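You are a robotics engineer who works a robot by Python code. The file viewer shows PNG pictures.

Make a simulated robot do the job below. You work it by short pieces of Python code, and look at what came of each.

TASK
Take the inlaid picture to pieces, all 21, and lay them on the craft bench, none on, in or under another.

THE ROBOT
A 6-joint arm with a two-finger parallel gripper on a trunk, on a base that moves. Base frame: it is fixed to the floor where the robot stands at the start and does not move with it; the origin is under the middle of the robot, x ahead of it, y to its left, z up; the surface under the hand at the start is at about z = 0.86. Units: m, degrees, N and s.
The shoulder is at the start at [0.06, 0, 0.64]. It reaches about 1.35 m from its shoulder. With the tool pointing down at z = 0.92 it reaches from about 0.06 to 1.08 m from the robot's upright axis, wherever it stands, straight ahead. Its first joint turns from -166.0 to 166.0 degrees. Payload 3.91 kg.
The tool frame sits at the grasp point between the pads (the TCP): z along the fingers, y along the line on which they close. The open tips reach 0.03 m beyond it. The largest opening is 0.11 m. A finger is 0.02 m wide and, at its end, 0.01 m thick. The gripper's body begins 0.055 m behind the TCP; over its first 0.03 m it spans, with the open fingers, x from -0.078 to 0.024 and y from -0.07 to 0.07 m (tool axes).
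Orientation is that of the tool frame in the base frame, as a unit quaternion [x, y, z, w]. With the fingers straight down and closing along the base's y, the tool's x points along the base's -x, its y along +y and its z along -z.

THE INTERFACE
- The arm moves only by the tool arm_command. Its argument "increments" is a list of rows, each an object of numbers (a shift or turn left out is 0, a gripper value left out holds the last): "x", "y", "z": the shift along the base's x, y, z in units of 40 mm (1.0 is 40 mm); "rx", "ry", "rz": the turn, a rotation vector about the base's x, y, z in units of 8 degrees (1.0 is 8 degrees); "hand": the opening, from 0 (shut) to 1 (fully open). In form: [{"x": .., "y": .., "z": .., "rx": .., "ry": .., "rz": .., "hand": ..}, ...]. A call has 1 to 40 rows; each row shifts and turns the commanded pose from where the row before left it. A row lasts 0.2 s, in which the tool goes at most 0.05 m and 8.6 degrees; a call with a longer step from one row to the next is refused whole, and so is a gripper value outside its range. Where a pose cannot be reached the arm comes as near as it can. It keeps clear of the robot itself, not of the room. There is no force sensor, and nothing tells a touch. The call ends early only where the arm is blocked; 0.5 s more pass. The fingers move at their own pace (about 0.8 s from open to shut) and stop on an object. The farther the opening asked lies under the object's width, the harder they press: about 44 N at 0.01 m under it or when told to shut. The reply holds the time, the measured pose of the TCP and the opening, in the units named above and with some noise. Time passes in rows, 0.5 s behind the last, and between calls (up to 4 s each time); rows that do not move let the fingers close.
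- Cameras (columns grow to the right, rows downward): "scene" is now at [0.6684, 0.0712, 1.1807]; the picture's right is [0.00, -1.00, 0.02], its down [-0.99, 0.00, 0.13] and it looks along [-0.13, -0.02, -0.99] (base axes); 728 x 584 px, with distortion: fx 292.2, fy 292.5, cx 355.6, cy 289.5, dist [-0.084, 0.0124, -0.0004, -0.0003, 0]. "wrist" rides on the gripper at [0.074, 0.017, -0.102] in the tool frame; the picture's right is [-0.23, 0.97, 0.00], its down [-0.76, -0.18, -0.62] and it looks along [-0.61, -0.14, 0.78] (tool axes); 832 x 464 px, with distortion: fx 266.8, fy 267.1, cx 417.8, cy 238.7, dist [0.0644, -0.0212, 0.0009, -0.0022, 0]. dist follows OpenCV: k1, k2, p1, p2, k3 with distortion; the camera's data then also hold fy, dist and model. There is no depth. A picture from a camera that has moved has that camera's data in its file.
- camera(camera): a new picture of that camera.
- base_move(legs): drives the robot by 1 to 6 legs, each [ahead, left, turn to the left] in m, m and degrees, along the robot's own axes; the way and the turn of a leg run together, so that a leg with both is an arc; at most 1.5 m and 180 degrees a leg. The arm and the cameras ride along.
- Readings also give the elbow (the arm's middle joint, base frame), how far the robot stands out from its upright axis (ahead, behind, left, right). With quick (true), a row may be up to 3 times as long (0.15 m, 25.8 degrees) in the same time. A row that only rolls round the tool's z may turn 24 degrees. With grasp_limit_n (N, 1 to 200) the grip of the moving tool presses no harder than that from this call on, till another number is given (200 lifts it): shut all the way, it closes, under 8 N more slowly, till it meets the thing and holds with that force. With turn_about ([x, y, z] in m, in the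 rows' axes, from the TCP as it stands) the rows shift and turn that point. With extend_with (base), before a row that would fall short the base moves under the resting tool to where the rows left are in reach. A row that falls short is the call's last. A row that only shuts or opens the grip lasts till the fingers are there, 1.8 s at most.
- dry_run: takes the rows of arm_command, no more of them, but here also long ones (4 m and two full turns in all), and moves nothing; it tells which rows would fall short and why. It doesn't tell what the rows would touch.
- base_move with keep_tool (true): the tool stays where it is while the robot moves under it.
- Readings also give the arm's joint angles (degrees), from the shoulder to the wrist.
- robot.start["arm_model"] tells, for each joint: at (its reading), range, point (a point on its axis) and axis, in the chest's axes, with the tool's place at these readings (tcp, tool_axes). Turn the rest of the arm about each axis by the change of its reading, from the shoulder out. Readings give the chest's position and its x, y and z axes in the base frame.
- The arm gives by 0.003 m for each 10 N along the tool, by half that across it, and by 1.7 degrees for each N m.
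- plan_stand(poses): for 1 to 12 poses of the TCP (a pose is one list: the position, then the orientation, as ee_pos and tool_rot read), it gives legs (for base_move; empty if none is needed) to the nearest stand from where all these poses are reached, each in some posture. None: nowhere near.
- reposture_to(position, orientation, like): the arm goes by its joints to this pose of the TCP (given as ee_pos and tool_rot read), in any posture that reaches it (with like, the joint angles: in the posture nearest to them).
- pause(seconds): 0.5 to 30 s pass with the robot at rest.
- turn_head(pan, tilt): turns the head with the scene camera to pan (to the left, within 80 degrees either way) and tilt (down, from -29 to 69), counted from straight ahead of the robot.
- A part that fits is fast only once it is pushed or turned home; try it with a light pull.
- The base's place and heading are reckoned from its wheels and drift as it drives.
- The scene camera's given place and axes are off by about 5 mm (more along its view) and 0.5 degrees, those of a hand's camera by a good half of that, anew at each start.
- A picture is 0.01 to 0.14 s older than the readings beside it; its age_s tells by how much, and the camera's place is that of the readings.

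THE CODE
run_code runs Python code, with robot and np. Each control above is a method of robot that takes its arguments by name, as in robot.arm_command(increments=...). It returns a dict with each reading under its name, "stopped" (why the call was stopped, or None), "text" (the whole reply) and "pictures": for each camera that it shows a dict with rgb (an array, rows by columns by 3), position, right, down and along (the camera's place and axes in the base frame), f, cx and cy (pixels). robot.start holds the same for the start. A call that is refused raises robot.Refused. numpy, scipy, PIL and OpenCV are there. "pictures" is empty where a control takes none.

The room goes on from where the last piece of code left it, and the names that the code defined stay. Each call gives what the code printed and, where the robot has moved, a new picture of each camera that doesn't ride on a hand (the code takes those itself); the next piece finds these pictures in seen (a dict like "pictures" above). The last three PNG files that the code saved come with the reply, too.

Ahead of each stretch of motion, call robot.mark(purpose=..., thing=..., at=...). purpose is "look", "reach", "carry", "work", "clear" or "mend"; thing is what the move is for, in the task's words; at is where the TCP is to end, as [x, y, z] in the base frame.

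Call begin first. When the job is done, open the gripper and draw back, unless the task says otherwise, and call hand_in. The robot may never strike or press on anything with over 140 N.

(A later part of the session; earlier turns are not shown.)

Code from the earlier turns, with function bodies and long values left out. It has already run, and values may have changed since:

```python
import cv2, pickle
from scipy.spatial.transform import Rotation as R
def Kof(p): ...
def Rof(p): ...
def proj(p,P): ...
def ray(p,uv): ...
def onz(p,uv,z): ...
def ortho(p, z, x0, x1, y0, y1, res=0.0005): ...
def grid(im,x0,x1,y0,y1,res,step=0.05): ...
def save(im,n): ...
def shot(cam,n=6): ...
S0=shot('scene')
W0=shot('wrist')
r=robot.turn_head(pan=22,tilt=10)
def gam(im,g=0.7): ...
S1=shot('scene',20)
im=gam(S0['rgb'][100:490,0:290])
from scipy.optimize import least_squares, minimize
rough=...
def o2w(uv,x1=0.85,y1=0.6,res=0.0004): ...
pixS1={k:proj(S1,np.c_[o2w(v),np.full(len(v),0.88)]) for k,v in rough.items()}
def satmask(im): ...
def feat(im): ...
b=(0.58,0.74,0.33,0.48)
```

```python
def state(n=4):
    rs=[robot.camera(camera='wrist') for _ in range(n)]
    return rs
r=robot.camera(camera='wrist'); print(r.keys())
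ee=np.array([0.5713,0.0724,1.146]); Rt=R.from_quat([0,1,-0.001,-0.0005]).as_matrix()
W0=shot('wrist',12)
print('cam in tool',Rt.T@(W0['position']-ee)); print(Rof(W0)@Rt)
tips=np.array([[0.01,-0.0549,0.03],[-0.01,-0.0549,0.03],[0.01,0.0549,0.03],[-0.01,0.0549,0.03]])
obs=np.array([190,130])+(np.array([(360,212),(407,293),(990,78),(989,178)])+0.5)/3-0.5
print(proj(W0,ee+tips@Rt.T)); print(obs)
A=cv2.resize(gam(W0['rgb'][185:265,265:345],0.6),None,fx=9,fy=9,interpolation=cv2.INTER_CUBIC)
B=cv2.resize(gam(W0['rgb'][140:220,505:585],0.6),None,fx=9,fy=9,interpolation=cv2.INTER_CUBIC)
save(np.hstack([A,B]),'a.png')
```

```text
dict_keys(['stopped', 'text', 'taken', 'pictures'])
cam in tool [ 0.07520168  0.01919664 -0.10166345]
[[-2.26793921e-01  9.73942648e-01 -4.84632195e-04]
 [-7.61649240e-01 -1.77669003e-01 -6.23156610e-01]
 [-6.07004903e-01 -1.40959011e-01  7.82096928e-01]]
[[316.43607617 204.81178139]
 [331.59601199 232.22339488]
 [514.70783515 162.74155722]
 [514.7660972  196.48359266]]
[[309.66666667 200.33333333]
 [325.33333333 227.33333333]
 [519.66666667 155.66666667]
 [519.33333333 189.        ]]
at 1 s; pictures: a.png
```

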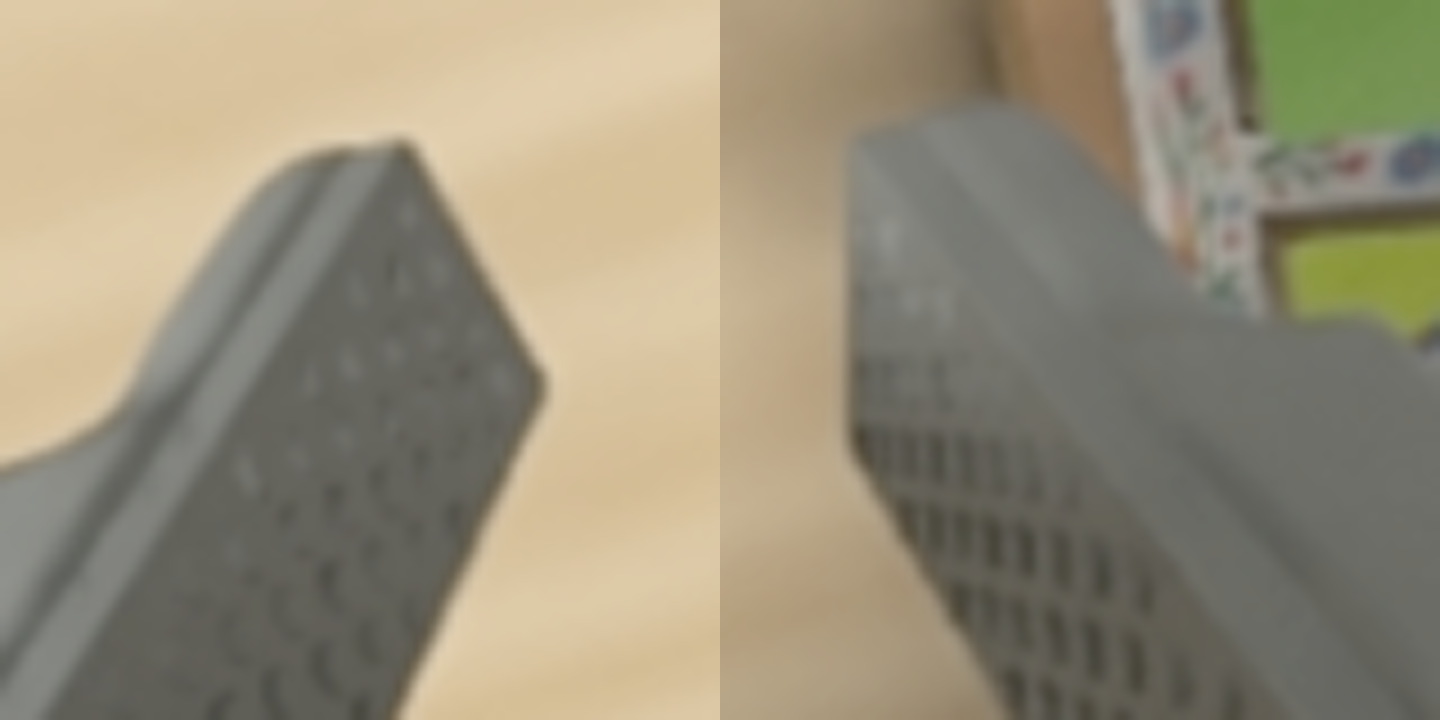

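```python
try:
    import shapely; print('shapely',shapely.__version__)
except Exception as e: print(e)
def ccw(P):
    P=np.asarray(P,float); a=np.sum(P[:,0]*np.roll(P[:,1],-1)-P[:,1]*np.roll(P[:,0],-1))
    return P if a>0 else P[::-1].copy()
def ptseg(p,A,B):
    d=B-A; t=np.clip(((p[:,None]-A)*d).sum(-1)/(d*d).sum(-1),0,1)
    return np.linalg.norm(p[:,None]-A-t[...,None]*d,axis=-1)
def pdist(P,Q):
    # signed distance of convex ccw polygons
    sep=-1e9
    for A,B in((P,Q),(Q,P)):
        e=np.roll(A,-1,0)-A; n=np.c_[e[:,1],-e[:,0]]; n/=np.linalg.norm(n,axis=1)[:,None]
        sep=max(sep,((B@n.T).min(0)-(A*n).sum(1)).max())
    if sep<=0: return sep
    return min(ptseg(P,Q,np.roll(Q,-1,0)).min(),ptseg(Q,P,np.roll(P,-1,0)).min())
def centroid(P):
    Q=np.roll(P,-1,0); c=P[:,0]*Q[:,1]-P[:,1]*Q[:,0]; return ((P+Q)*c[:,None]).sum(0)/(3*c.sum())
FW,FT=0.020,0.010
def fingers(c,n,gap):
    t=np.array([-n[1],n[0]]); out=[]
    for s in(-1,1):
        out.append(ccw([c+s*n*(gap/2+a)+t*b for a,b in((0,-FW/2),(FT,-FW/2),(FT,FW/2),(0,FW/2))]))
    return out
def grasps(P):
    G=[]
    for i in range(len(P)):
        a,b_=P[i],P[(i+1)%len(P)]; L=np.linalg.norm(b_-a); t=(b_-a)/L; n=np.array([-t[1],t[0]])
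        h=(P-a)@n; j=h.argmax(); s=(P[j]-a)@t
        if h[j]>0.095 or s<0.005 or s>L-0.005: continue
        u=P[j-1]-P[j]; v=P[(j+1)%len(P)]-P[j]; ang=np.degrees(np.arccos(u@v/np.linalg.norm(u)/np.linalg.norm(v)))
        G.append(dict(edge=i,vert=j,c=a+t*s+n*h[j]/2,n=n,w=h[j],ang=ang,foot=min(s,L-s)))
    return G
poly={k:ccw(onz(S1,v,0.885)[:,:2]) for k,v in pixS1.items()}
for k,P in poly.items():
    for g in grasps(P):
        F=fingers(g['c'],g['n'],g['w']+0.005)
        d={m:min(pdist(f,Q) for f in F) for m,Q in poly.items() if m!=k}
        near={m:round(x*1000,1) for m,x in sorted(d.items(),key=lambda t:t[1]) if x<0.006}
        print(k,'e',g['edge'],'w %.0f ang %.0f foot %.0f dir %.0f'%(g['w']*1e3,g['ang'],g['foot']*1e3,np.degrees(np.arctan2(g['n'][1],g['n'][0]))),near)
print(onz(S1,[(160,262),(235,540)],0.0), onz(S1,[(148,172),(545,0)],0.86))
save(cv2.resize(gam(S1['rgb'][120:320,0:260],0.7),None,fx=5,fy=5,interpolation=cv2.INTER_CUBIC),'a.png')
```

```text
No module named 'shapely'
1 e 1 w 39 ang 104 foot 40 dir -167 {5: np.float64(2.3), 4: np.float64(5.2)}
2 e 0 w 42 ang 48 foot 7 dir -8 {5: np.float64(4.5)}
2 e 1 w 41 ang 51 foot 7 dir 91 {1: np.float64(3.3), 5: np.float64(3.9), 3: np.float64(4.5)}
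2 e 2 w 32 ang 81 foot 26 dir -137 {}
3 e 0 w 36 ang 103 foot 20 dir 28 {}
3 e 3 w 52 ang 106 foot 13 dir -91 {2: np.float64(5.0)}
4 e 0 w 52 ang 50 foot 18 dir 44 {}
4 e 1 w 46 ang 59 foot 16 dir 153 {1: np.float64(4.5)}
4 e 2 w 42 ang 71 foot 25 dir -77 {1: np.float64(0.6), 5: np.float64(4.0)}
5 e 0 w 24 ang 126 foot 29 dir 29 {1: np.float64(3.9), 7: np.float64(5.3)}
6 e 0 w 27 ang 72 foot 10 dir -8 {3: np.float64(1.5), 8: np.float64(3.8)}
6 e 1 w 42 ang 38 foot 14 dir 103 {8: np.float64(2.3)}
6 e 2 w 28 ang 70 foot 9 dir -150 {8: np.float64(0.6), 3: np.float64(5.0)}
7 e 1 w 61 ang 32 foot 6 dir 90 {5: np.float64(2.2), 8: np.float64(3.6)}
7 e 2 w 33 ang 85 foot 17 dir -153 {9: np.float64(1.4), 8: np.float64(3.8)}
8 e 1 w 75 ang 94 foot 20 dir 103 {7: np.float64(1.8)}
8 e 2 w 45 ang 94 foot 6 dir 172 {6: np.float64(4.0), 10: np.float64(4.4)}
9 e 2 w 37 ang 139 foot 22 dir 176 {12: np.float64(2.7), 7: np.float64(5.0)}
10 e 0 w 25 ang 86 foot 6 dir 13 {8: np.float64(2.7), 9: np.float64(5.0), 14: np.float64(5.3)}
10 e 2 w 86 ang 17 foot 6 dir -90 {9: np.float64(3.2)}
11 e 0 w 43 ang 141 foot 15 dir 13 {12: np.float64(3.1)}
11 e 1 w 43 ang 89 foot 14 dir 156 {12: np.float64(0.1)}
12 e 2 w 40 ang 150 foot 13 dir -169 {11: np.float64(3.1), 17: np.float64(4.3)}
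13 e 2 w 31 ang 95 foot 21 dir -147 {18: np.float64(2.6), 16: np.float64(3.6), 12: np.float64(5.5)}
14 e 2 w 33 ang 104 foot 36 dir -168 {16: np.float64(2.7), 15: np.float64(2.8), 10: np.float64(5.7)}
15 e 0 w 53 ang 51 foot 14 dir -24 {16: np.float64(5.1)}
15 e 1 w 43 ang 75 foot 31 dir 101 {14: np.float64(1.5), 16: np.float64(1.9)}
15 e 2 w 51 ang 54 foot 14 dir -129 {14: np.float64(4.8), 20: np.float64(5.1)}
16 e 1 w 28 ang 85 foot 13 dir 154 {19: np.float64(1.5), 14: np.float64(4.3), 13: np.float64(4.5)}
17 e 1 w 56 ang 82 foot 37 dir 61 {12: np.float64(2.6), 18: np.float64(3.9)}
17 e 2 w 81 ang 95 foot 14 dir -175 {18: np.float64(1.2), 12: np.float64(5.3)}
17 e 3 w 67 ang 57 foot 9 dir -78 {18: np.float64(0.4)}
18 e 3 w 53 ang 106 foot 51 dir -119 {20: np.float64(-1.0), 17: np.float64(3.9)}
19 e 0 w 49 ang 94 foot 38 dir 37 {16: np.float64(1.3), 18: np.float64(3.9), 20: np.float64(5.9)}
20 e 2 w 49 ang 90 foot 20 dir -144 {}
[[ 0.52598121  1.91487287  0.        ]
 [-1.49343272  1.54085434  0.        ]] [[0.77809098 0.61841734 0.86      ]
 [0.88472713 0.05309672 0.86      ]]
at 1 s; pictures: a.png
```

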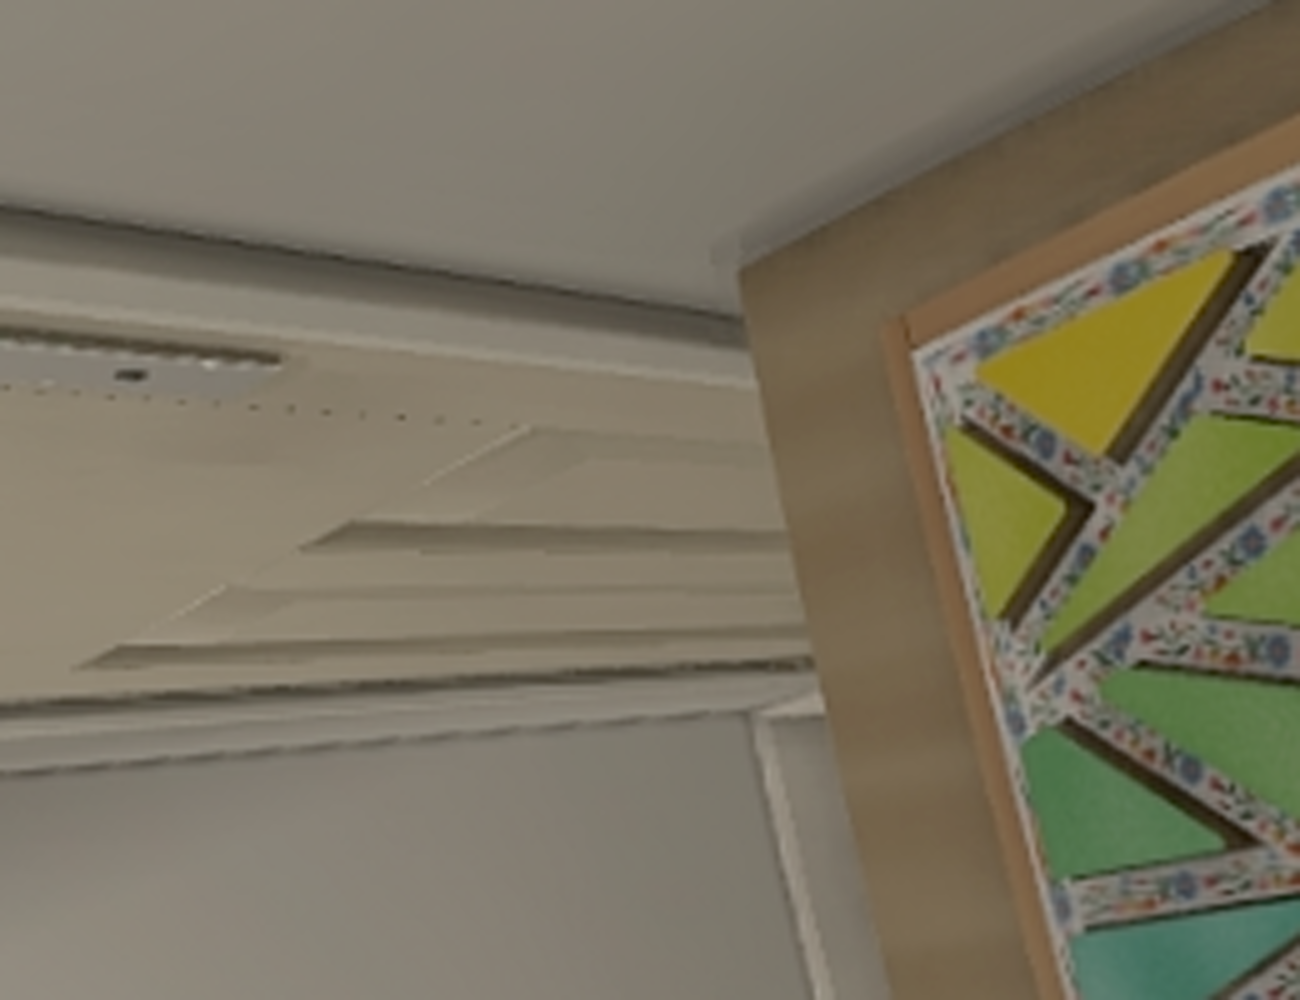

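```python
R0=R.from_quat([0,1,0,0])
def rot(psi,tilt=None):
    r=R.from_euler('z',psi,degrees=True)*R0
    return r if tilt is None else R.from_rotvec(np.radians(tilt))*r
def psi_of(r):
    m=r.as_matrix(); return np.degrees(np.arctan2(-m[1,0],-m[0,0]))
ST=dict(pos=np.array([0.5713,0.0724,1.146]),rot=R.from_quat([0,1,-0.001,-0.0005]),hand=1.0,gap=0.1098,joints=None)
LOG=[]
def upd(r):
    ST['pos']=np.array(r['ee_pos']); ST['rot']=R.from_quat(r['tool_rot']); ST['gap']=r['finger_gap']; ST['joints']=r['joint angles']; ST['t']=r['t']
    LOG.append({k:v for k,v in r.items() if k not in('pictures','text')})
    if r['stopped']: print('STOPPED',r['stopped'],r['text'])
def torows(P,Rs,H):
    rows=[]
    for i in range(1,len(P)):
        d=(P[i]-P[i-1])/0.04; w=np.degrees((Rs[i]*Rs[i-1].inv()).as_rotvec())/8
        rows.append(dict(x=float(d[0]),y=float(d[1]),z=float(d[2]),rx=float(w[0]),ry=float(w[1]),rz=float(w[2]),hand=float(np.clip(H[i],0,1))))
    return rows
def line(p1,r1,h1=None,vmax=0.04,wmax=7.5,nmin=3):
    p0,r0,h0=ST['pos'],ST['rot'],ST['hand']; p1=np.array(p1,float); h1=h0 if h1 is None else h1
    w=(r1*r0.inv()).as_rotvec()
    for n in range(nmin,41):
        v=np.minimum(np.minimum(np.arange(n)+0.6,n-np.arange(n)-0.4),2.2); s=np.r_[0,np.cumsum(v)/v.sum()]
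        m=np.diff(s).max()
        if m*np.linalg.norm(p1-p0)<=vmax and m*np.degrees(np.linalg.norm(w))<=wmax: break
    return torows([p0+(p1-p0)*t for t in s],[R.from_rotvec(w*t)*r0 for t in s],[h0+(h1-h0)*t for t in s])
def run(rows,**kw):
    r=robot.arm_command(increments=rows,**kw); ST['hand']=rows[-1].get('hand',ST['hand']); upd(r)
    print('t %.1f'%r['t'],r['ee_pos'],r['tool_rot'],'psi %.1f'%psi_of(ST['rot']),'gap',r['finger_gap'],r['joint angles'])
    return r
VIEWS=[]
def wview(n=6,tag=''):
    robot.camera(camera='wrist')
    p=shot('wrist',n); p['ee']=ST['pos'].copy(); p['q']=ST['rot'].as_quat(); p['gap']=ST['gap']; p['tag']=tag; VIEWS.append(p)
    Rt=ST['rot'].as_matrix(); print('view',len(VIEWS)-1,'cam in tool',np.round(Rt.T@(p['position']-p['ee']),4))
    return p
W0.update(ee=ST['pos'].copy(),q=ST['rot'].as_quat(),gap=0.1098,tag='start'); VIEWS.append(W0)
g=grasps(poly[20])[0]; print(g)
robot.mark(purpose='reach',thing='dark blue corner piece of the inlaid picture',at=[float(g['c'][0]),float(g['c'][1]),0.91])
r=run(line([0.495,0.215,1.11],rot(0),0.058/0.11)); print(r['text']); print(r['pictures'].keys())
W1=wview(10)
save(cv2.resize(gam(W1['rgb']),None,fx=2,fy=2,interpolation=cv2.INTER_CUBIC),'a.png')
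```

```text
{'edge': 2, 'vert': np.int64(1), 'c': array([0.48587499, 0.21479821]), 'n': array([-0.81053281, -0.58569323]), 'w': np.float64(0.048836035941865565), 'ang': np.float64(90.20759249565921), 'foot': np.float64(0.019754172169540275)}
t 3.5 [0.4922, 0.2161, 1.1098] [0.0, 1.0, 0.002, -0.001] psi 0.0 gap 0.0579 [-26.4, -10.4, 0.0, 96.3, 0.3, 94.0, 26.4]
t: 3.5
ee_pos: [0.4922, 0.2161, 1.1098]
tool_rot: [0.0, 1.0, 0.002, -0.001]
finger_gap: 0.0579
joint angles: [-26.4, -10.4, 0.0, 96.3, 0.3, 94.0, 26.4]
elbow: [0.0034, -0.0289, 1.2282]
joints allow a turn about the tool's z of: [140.0, -190.0]
robot x, y, heading: [0.0028, -0.0014, -0.0]
stands out: [0.614, 0.305, 0.305, 0.305]
chest position: [0.0614, 0.0009, 0.64]
chest axes: [[1.0, 0.0001, -0.002], [-0.0001, 1.0, -0.0005], [0.002, 0.0005, 1.0]]
head pan, tilt: [21.9, 9.9]
dict_keys([])
view 1 cam in tool [ 0.074   0.0174 -0.102 ]
at 4 s; pictures: scene, a.png
```

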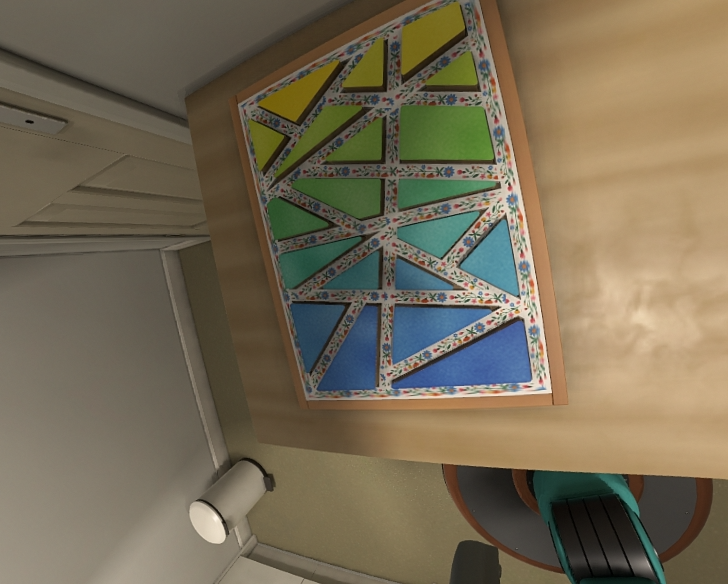

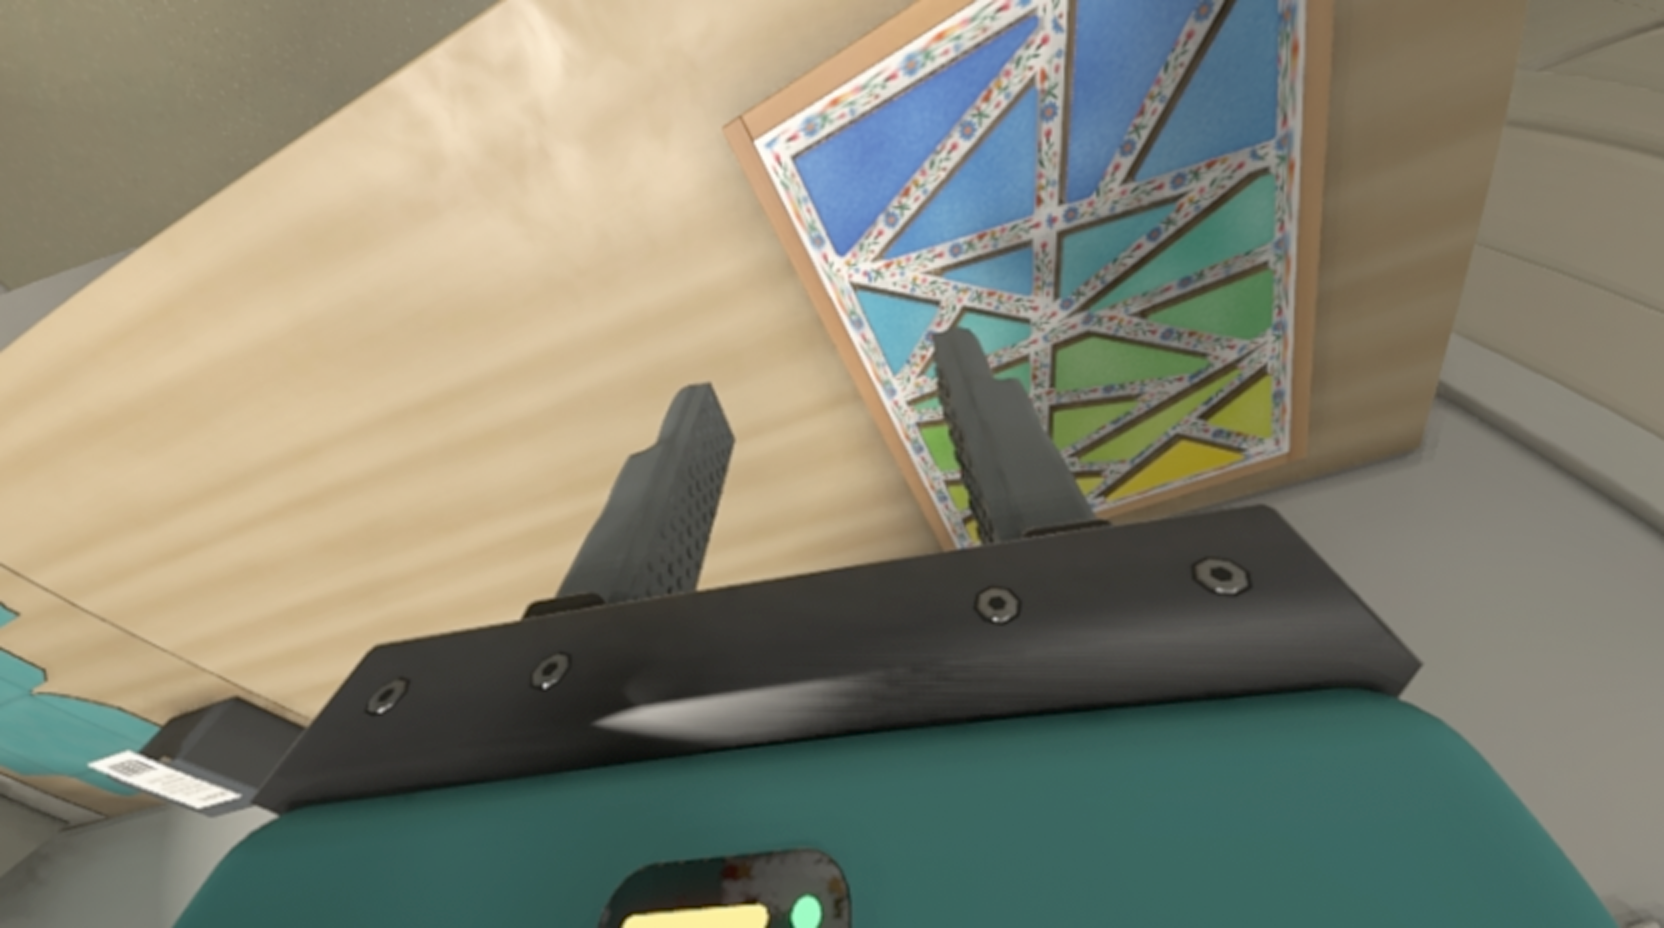

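```python
S2=shot('scene',10)
for p in (S1,S2,W0,W1): print({a:np.round(b,4) for a,b in p.items() if a in('position','right','down','along')})
print(S2['position']-ST['pos'], S1['position']-W0['ee'])
print(S2['position']-W1['position'], S1['position']-W0['position'])
for i in range(5): print(robot.camera(camera='wrist')['pictures']['wrist']['position'])
for z in np.arange(0.865,0.911,0.005):
    out=[]
    for (pa,pb,b) in ((W0,W1,(0.58,0.72,0.37,0.48)),(S1,S2,(0.45,0.72,0.26,0.44)),(W1,S2,(0.45,0.6,0.30,0.44))):
        A=ortho(pa,z,*b); B=ortho(pb,z,b[0]-0.02,b[1]+0.02,b[2]-0.02,b[3]+0.02)
        m=cv2.matchTemplate(feat(B),feat(A),cv2.TM_CCOEFF_NORMED); _,v,_,loc=cv2.minMaxLoc(m)
        out.append((round(v,3),((np.array(loc)-40)*0.5).tolist()))
    print(round(z,3),out)
b=(0.35,0.85,0.12,0.6)
save(grid(gam(ortho(S2,0.885,*b,res=0.0004)),*b,0.0004),'a.png')
```

```text
{'position': array([0.6644, 0.1097, 1.187 ]), 'right': array([ 2.000e-04, -9.279e-01, -3.729e-01]), 'down': array([-0.9847, -0.0651,  0.1614]), 'along': array([-0.174 ,  0.3672, -0.9137])}
{'position': array([0.5868, 0.2517, 1.1506]), 'right': array([-4.000e-04, -9.258e-01, -3.780e-01]), 'down': array([-0.9847, -0.0656,  0.1616]), 'along': array([-0.1744,  0.3723, -0.9116])}
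{'position': array([0.4962, 0.0918, 1.2477]), 'right': array([ 0.2268,  0.9739, -0.0017]), 'down': array([ 0.7622, -0.1764,  0.6227]), 'along': array([ 0.6062, -0.1425, -0.7824])}
{'position': array([0.4184, 0.2331, 1.212 ]), 'right': array([0.2261, 0.9741, 0.0052]), 'down': array([ 0.7631, -0.1805,  0.6205]), 'along': array([ 0.6053, -0.1364, -0.7842])}
[0.0946 0.0356 0.0408] [0.0931 0.0373 0.041 ]
[ 0.1684  0.0186 -0.0614] [ 0.1682  0.0179 -0.0607]
[0.4184 0.2331 1.212 ]
[0.4184 0.2331 1.212 ]
[0.4184 0.2331 1.212 ]
[0.4184 0.2331 1.212 ]
[0.4184 0.2331 1.212 ]
0.865 [(0.801, [5.5, -5.5]), (0.712, [9.5, -6.0]), (0.625, [5.0, -1.5])]
0.87 [(0.806, [3.5, -4.0]), (0.74, [7.0, -4.5]), (0.645, [5.0, -4.0])]
0.875 [(0.808, [2.0, -2.5]), (0.744, [5.0, -3.5]), (0.663, [5.0, -6.5])]
0.88 [(0.808, [0.5, -1.0]), (0.754, [2.5, -2.0]), (0.676, [5.0, -9.0])]
0.885 [(0.813, [-1.5, 0.5]), (0.745, [0.5, -0.5]), (0.677, [4.5, -11.5])]
0.89 [(0.81, [-3.0, 1.5]), (0.717, [-1.5, 0.5]), (0.681, [4.5, -14.0])]
0.895 [(0.816, [-4.5, 3.0]), (0.681, [-4.0, 2.0]), (0.675, [4.5, -16.5])]
0.9 [(0.818, [-6.0, 4.5]), (0.63, [-5.5, 3.0]), (0.66, [4.5, -19.5])]
0.905 [(0.819, [-7.5, 6.0]), (0.582, [-8.0, 4.5]), (0.432, [4.5, -20.0])]
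0.91 [(0.822, [-9.5, 7.5]), (0.525, [-9.5, 5.5]), (0.228, [4.0, -20.0])]
at 4 s; pictures: a.png
```

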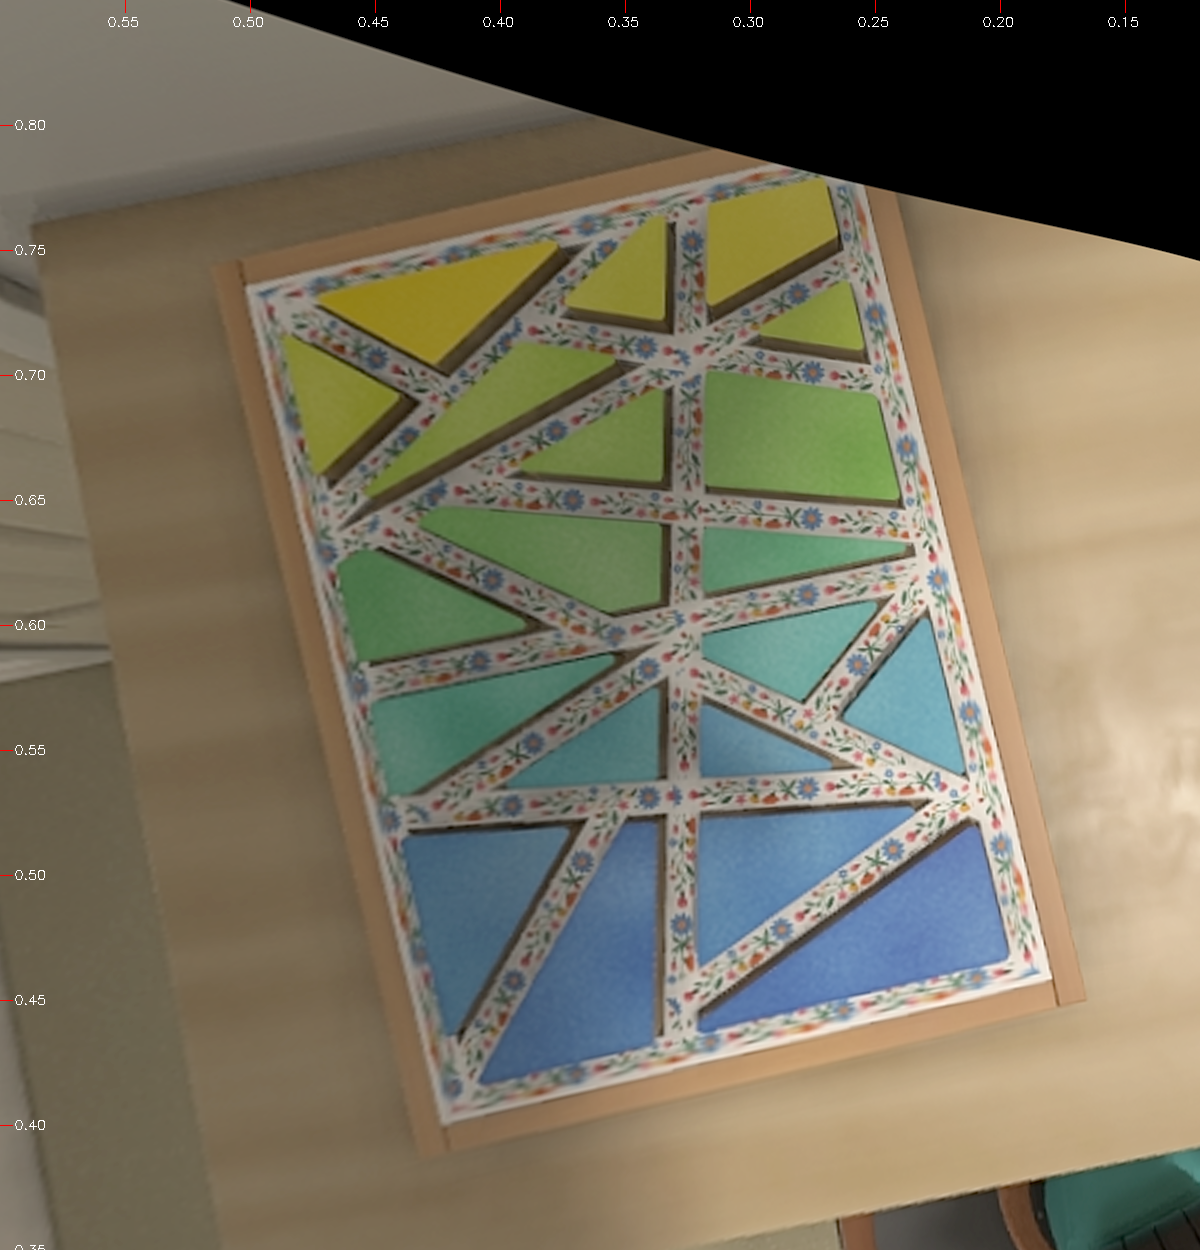

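```python
for p,t in((S0,'S0'),(S1,'S1'),(S2,'S2')): p['tag']=t; p['cam']='s'
W0['cam']=W1['cam']='w'
A=cv2.resize(gam(W1['rgb'][175:255,310:390],0.6),None,fx=9,fy=9,interpolation=cv2.INTER_CUBIC)
B=cv2.resize(gam(W1['rgb'][150:230,445:525],0.6),None,fx=9,fy=9,interpolation=cv2.INTER_CUBIC)
save(np.hstack([A,B]),'a.png')
b=(0.39,0.62,0.16,0.48)
save(grid(gam(ortho(S2,0.885,*b,res=0.0002)),*b,0.0002),'b.png')
b=(0.57,0.80,0.2,0.52)
save(grid(gam(ortho(S2,0.885,*b,res=0.0002)),*b,0.0002),'c.png')
```

```text
at 4 s; pictures: a.png, b.png, c.png
```

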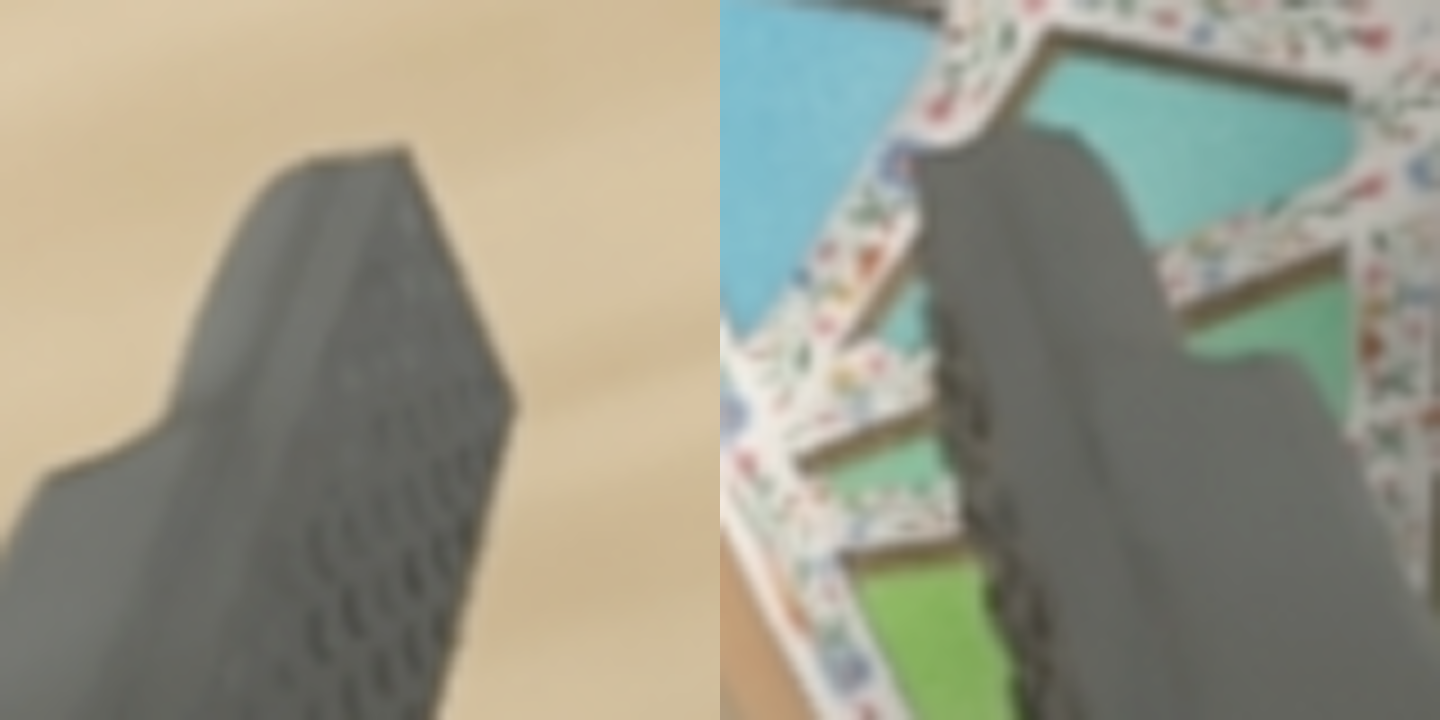

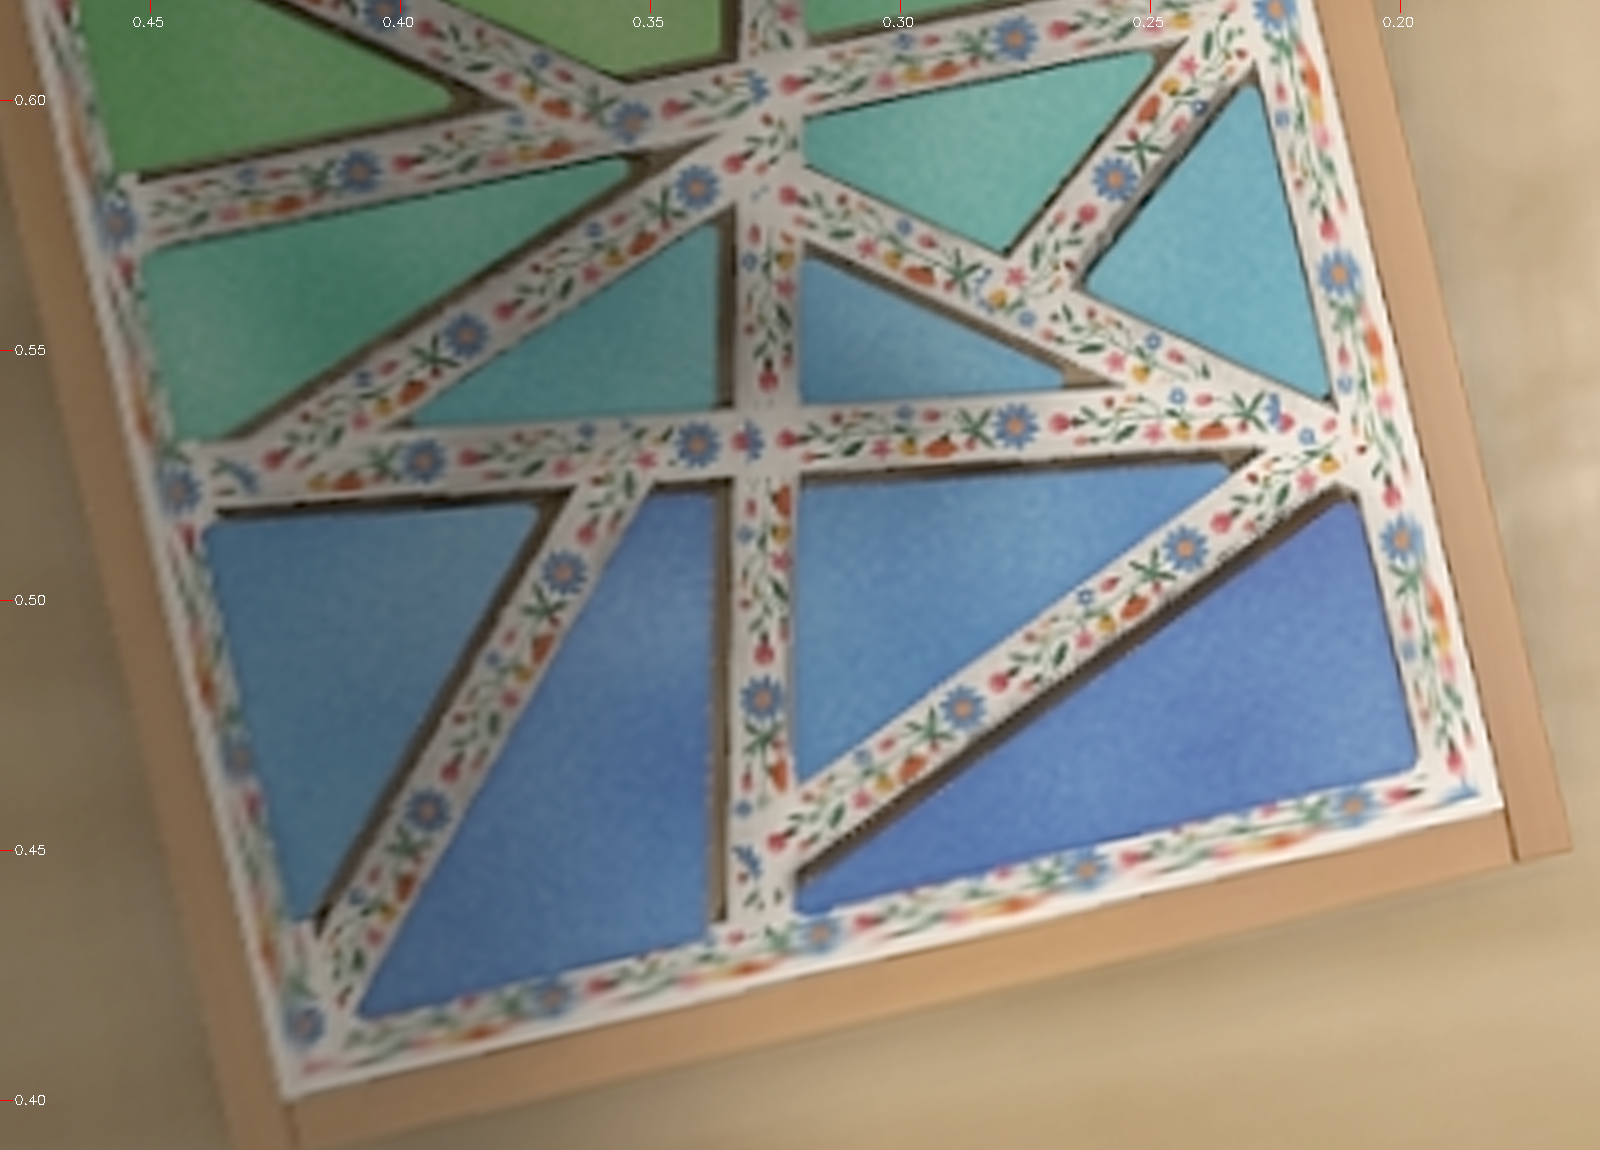

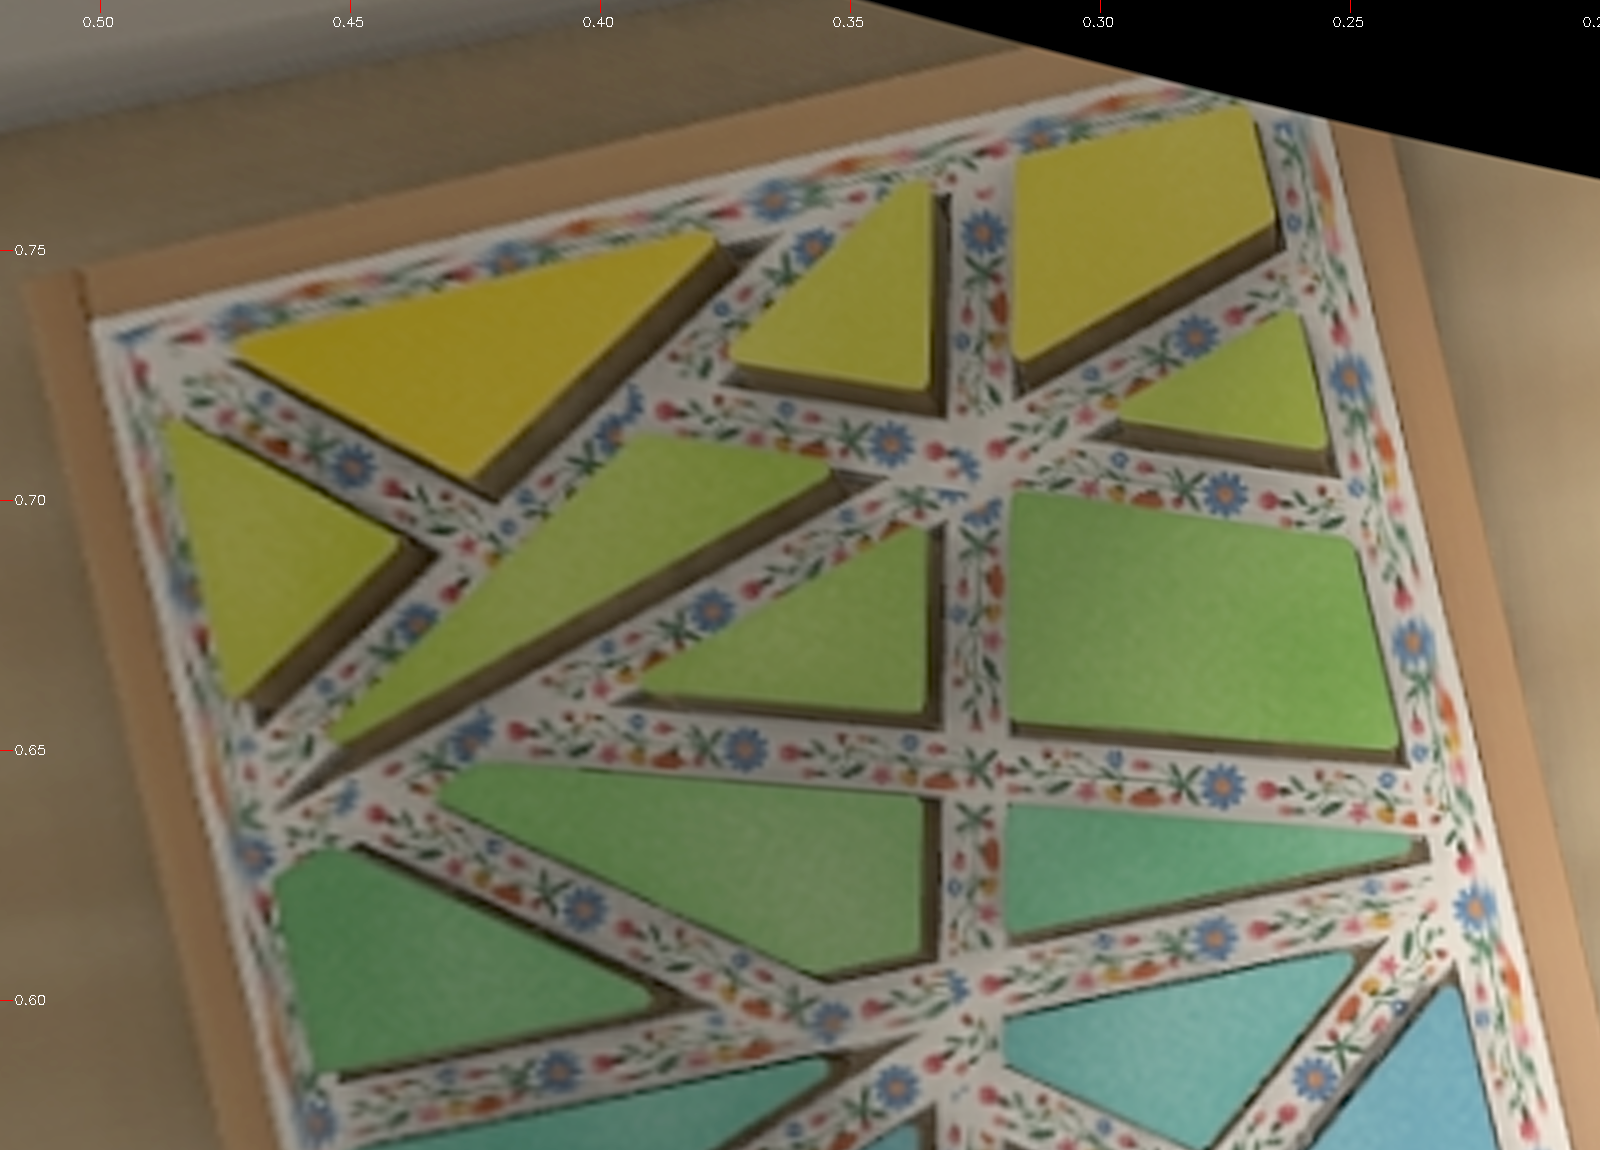

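```python
rc={1:[(225,346),(727,228),(468,484)],2:[(932,162),(928,392),(720,360)],3:[(1015,158),(1250,102),(1277,220),(1013,366)],4:[(160,408),(405,542),(228,712)],
5:[(632,430),(850,466),(290,772)],6:[(1297,306),(1328,452),(1098,417)],7:[(927,516),(925,714),(615,693)],8:[(1012,489),(1356,538),(1402,752),(1010,718)],
9:[(432,797),(478,762),(925,797),(920,950),(818,977)],10:[(1006,805),(1414,837),(1416,853),(1006,935)],11:[(272,876),(335,842),(670,1000),(316,1076)]}
rb={12:[(137,253),(660,147),(228,438),(178,442)],13:[(720,212),(716,405),(388,426)],14:[(803,118),(1166,46),(1003,255),(803,163)],15:[(1252,76),(1328,402),(1085,285)],
16:[(802,252),(1092,388),(800,405)],17:[(200,525),(545,502),(312,920),(288,918)],18:[(643,494),(714,490),(708,937),(350,1022)],19:[(800,487),(1250,460),(795,790)],20:[(1357,494),(1420,770),(795,917),(797,890)]}
poly={k:ccw(o2w(v,0.80,0.52,0.0002)) for k,v in rc.items()}; poly.update({k:ccw(o2w(v,0.62,0.48,0.0002)) for k,v in rb.items()})
poly0={k:v.copy() for k,v in poly.items()}
MOUNT=np.array([0.074,0.0174,-0.102])
# wrist camera axes in the tool frame (nominal, from readings)
RCT=Rof(W1)@R.from_quat(W1['q']).as_matrix()
def adj(p,d):
    # d: shift (cam axes) and turn (cam axes)
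    q=dict(p); M=Rof(p); q['position']=p['position']+np.asarray(d[:3])@M
    M2=R.from_rotvec(d[3:6]).as_matrix().T@M
    q['right'],q['down'],q['along']=M2; return q
def lin(im): return (im.astype(np.float32)/255)**2.2
def occl(p):
    h,w=p['rgb'].shape[:2]; m=np.zeros((h,w),np.uint8)
    if p['cam']=='w':
        c=dict(p); c['position']=MOUNT; c['right'],c['down'],c['along']=RCT
        g=p['gap']/2
        for s in(-1,1):
            for (za,zb,th) in((0.031,0.0,0.014),(0.004,-0.06,0.024)):
                pts=[[x,s*(g+t),z] for x in(-0.012,0.014) for t in(-0.002,th) for z in(za,zb)]
                cv2.fillConvexPoly(m,cv2.convexHull(np.round(proj(c,pts)).astype(np.int32)),1)
        cv2.fillPoly(m,[np.array([(183,318),(260,300),(510,255),(640,246),(700,262),(716,332),(832,450),(832,464),(70,464),(122,400)],np.int32)],1)
        m=cv2.dilate(m,np.ones((9,9),np.uint8))
    m[:5]=1;m[-5:]=1;m[:,:5]=1;m[:,-5:]=1
    return m
WHITE=np.array([1,0.90,0.78]); BROWN=np.array([1,0.62,0.27])
def samp(L,uv):
    uv=np.asarray(uv,np.float32); sh=uv.shape[:-1]; u=uv.reshape(-1,1,2)
    return cv2.remap(L,u[...,0],u[...,1],cv2.INTER_LINEAR).reshape(sh+L.shape[2:])
def edges(p,polys,z,rng=4,step=2.5,mask=None):
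    L=(p['rgb'].astype(np.float32)/255); m=occl(p) if mask is None else mask; out=[]
    S=np.arange(-rng-3,rng+3.01,0.25)
    for k,P in polys.items():
        c=centroid(P); inner=np.array([c+(v-c)*f for v in P for f in(0.15,0.3,0.45)])
        iu=proj(p,np.c_[inner,np.full(len(inner),z)]); ok=(iu>0).all(1)&(iu[:,0]<m.shape[1]-1)&(iu[:,1]<m.shape[0]-1)
        iu=iu[ok]; iu=iu[m[iu[:,1].astype(int),iu[:,0].astype(int)]==0]
        if len(iu)<2: continue
        col=np.median(samp(L,iu),0)
        nrm=np.cross(WHITE**(1/2.2),BROWN**(1/2.2))
        if abs(nrm@col)/np.linalg.norm(nrm)/np.linalg.norm(col)<0.03: continue
        T=(L@(nrm/(nrm@col))).astype(np.float32)
        for i in range(len(P)):
            a,b_=P[i],P[(i+1)%len(P)]; Ln=np.linalg.norm(b_-a)
            def trim(j):
                u=P[j-1]-P[j]; v=P[(j+1)%len(P)]-P[j]; al=np.arccos(u@v/np.linalg.norm(u)/np.linalg.norm(v)); return 0.001+0.003/np.tan(al/2)
            t0,t1=trim(i)/Ln,1-trim((i+1)%len(P))/Ln
            if t1<=t0: continue
            e=proj(p,[[*a,z],[*b_,z]])
            n=int(np.clip(np.linalg.norm(e[1]-e[0])*(t1-t0)/step,2,60)); ts=np.linspace(t0,t1,n)
            X=np.c_[a+(b_-a)*ts[:,None],np.full(n,z)]; t2=(b_-a)/Ln; no=np.array([t2[1],-t2[0],0])
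            U=proj(p,X); Tg=proj(p,X+np.r_[t2,0]*1e-4)-U; No=proj(p,X+no*1e-4)-U
            for u,tg,nn in zip(U,Tg,No):
                if u[0]<rng+4 or u[1]<rng+4 or u[0]>m.shape[1]-rng-5 or u[1]>m.shape[0]-rng-5: continue
                if m[int(u[1]),int(u[0])]: continue
                N=np.array([tg[1],-tg[0]]); N/=np.linalg.norm(N); N*=np.sign(N@nn); tg=tg/np.linalg.norm(tg)
                pr=np.mean([samp(T,u+tg*o+S[:,None]*N) for o in(-1,0,1)],0)
                j=np.arange(12,len(S)-12); sc=(pr[j-5]+pr[j-8]+pr[j-11]-pr[j+5]-pr[j+8])-0.02*np.abs(S[j])
                sc=pr[j-4]+pr[j-8]-pr[j+4]-pr[j+8]-0.02*np.abs(S[j])
                j0=j[sc.argmax()]; hi=pr[j0-12:j0-7].mean(); lo=pr[j0+7:j0+12].mean()
                if not(0.6<hi<1.6) or abs(lo)>0.35: continue
                mid=(hi+lo)/2; seg=pr[j0-6:j0+7]-mid; cr=np.where((seg[:-1]>0)&(seg[1:]<=0))[0]
                if len(cr)!=1: continue
                q=cr[0]; s=S[j0-6+q]+0.25*seg[q]/(seg[q]-seg[q+1])
                out.append((k,i,*(u+s*N),abs(N@nn)/1e-4,s))
    return np.array(out).reshape(-1,6)
def lines_of(polys):
    D={}
    for k,P in polys.items():
        for i in range(len(P)):
            a,b_=P[i],P[(i+1)%len(P)]; t=(b_-a)/np.linalg.norm(b_-a); D[k,i]=((a+b_)/2,t,np.array([t[1],-t[0]]))
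    return D
def prep(p,E,D):
    keys=[(int(a),int(b_)) for a,b_ in E[:,:2]]
    n=cv2.undistortPointsIter(E[:,2:4].reshape(-1,1,2).copy(),Kof(p),np.array(p['dist'],float),None,None,(3,100,1e-10)).reshape(-1,2)
    return dict(keys=keys,d=np.c_[n,np.ones(len(n))],m=np.array([D[k][0] for k in keys]),t=np.array([D[k][1] for k in keys]),n=np.array([D[k][2] for k in keys]),sc=E[:,4])
def hit(p,d,z):
    w=d@Rof(p); return (p['position']+w*((z-p['position'][2])/w[:,2])[:,None])[:,:2]
def register(p,polys,z,d0=np.zeros(6),sig=np.array([.004]*3+[.008]*3),rngs=(10,5,3),verbose=True):
    d=np.array(d0,float); D=lines_of(polys)
    for rng in rngs:
        E=edges(adj(p,d),polys,z,rng); O=prep(p,E,D)
        f=lambda x: np.r_[((hit(adj(p,x),O['d'],z)-O['m'])*O['n']).sum(1)*O['sc'],(x-d0)/sig]
        s=least_squares(f,d,loss='soft_l1',f_scale=0.5,x_scale=sig); d=s.x
    res=f(d)[:-6]
    if verbose: print(p['tag'],'n',len(E),'mad px %.2f'%np.median(abs(res)),np.round(d[:3]*1e3,1),np.round(np.degrees(d[3:]),2))
    return d,E
def overlay(p,polys,z,sc=2,E=None):
    im=cv2.resize(gam(p['rgb']),None,fx=sc,fy=sc,interpolation=cv2.INTER_CUBIC)
    for k,P in polys.items():
        Q=np.concatenate([np.linspace(P[i],P[(i+1)%len(P)],8) for i in range(len(P))]); u=proj(p,np.c_[Q,np.full(len(Q),z)])
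        if (u>-5000).all(): cv2.polylines(im,[np.round(((u+0.5)*sc-0.5)*16).astype(np.int32)],True,(255,0,0),1,cv2.LINE_AA,4)
    if E is not None:
        for e in E: cv2.circle(im,tuple(np.round(((e[2:4]+0.5)*sc-0.5)).astype(int).tolist()),1,(0,0,0),-1)
    return im
ZT=0.885
REG={}
REG['S2']=register(S2,poly,ZT)
REG['S1']=register(S1,poly,ZT); REG['S0']=register(S0,poly,ZT)
W1['tag']='W1';W0['tag']='W0'
# start the wrist views from the shift found by correlation
def wshift(p,v): return np.r_[Rof(p)@np.array(v),0,0,0]
for p in(W0,W1):
    best=None
    for v in([0.0115,0.0045,0],[-0.0115,-0.0045,0],[0.0115,-0.0045,0]):
        n=len(edges(adj(p,wshift(p,v)),poly,ZT,3))
        if best is None or n>best[0]: best=(n,v)
    print(best); REG[p['tag']]=register(p,poly,ZT,wshift(p,best[1]))
save(overlay(adj(W1,REG['W1'][0]),poly,ZT,4,REG['W1'][1])[0:1200,1400:2800],'a.png')
save(overlay(adj(S2,REG['S2'][0]),poly,ZT,3,REG['S2'][1])[0:1260,650:1750],'b.png')
```

```text
S2 n 1014 mad px 0.25 [0.2 1.5 1.6] [ 0.36  0.08 -0.11]
S1 n 668 mad px 0.19 [ 2.9 -0.5 -0.9] [ 0.27  0.09 -0.02]
S0 n 793 mad px 0.25 [ 5.4 -1.5  1.4] [0.31 0.17 0.07]
(695, [0.0115, -0.0045, 0])
W0 n 709 mad px 0.20 [-6.9 10.2  5.3] [-0.04  0.2   0.  ]
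(448, [0.0115, -0.0045, 0])
W1 n 446 mad px 0.19 [-6.8  6.1  6.2] [-0.29  0.6   0.02]
at 4 s; pictures: a.png, b.png
```

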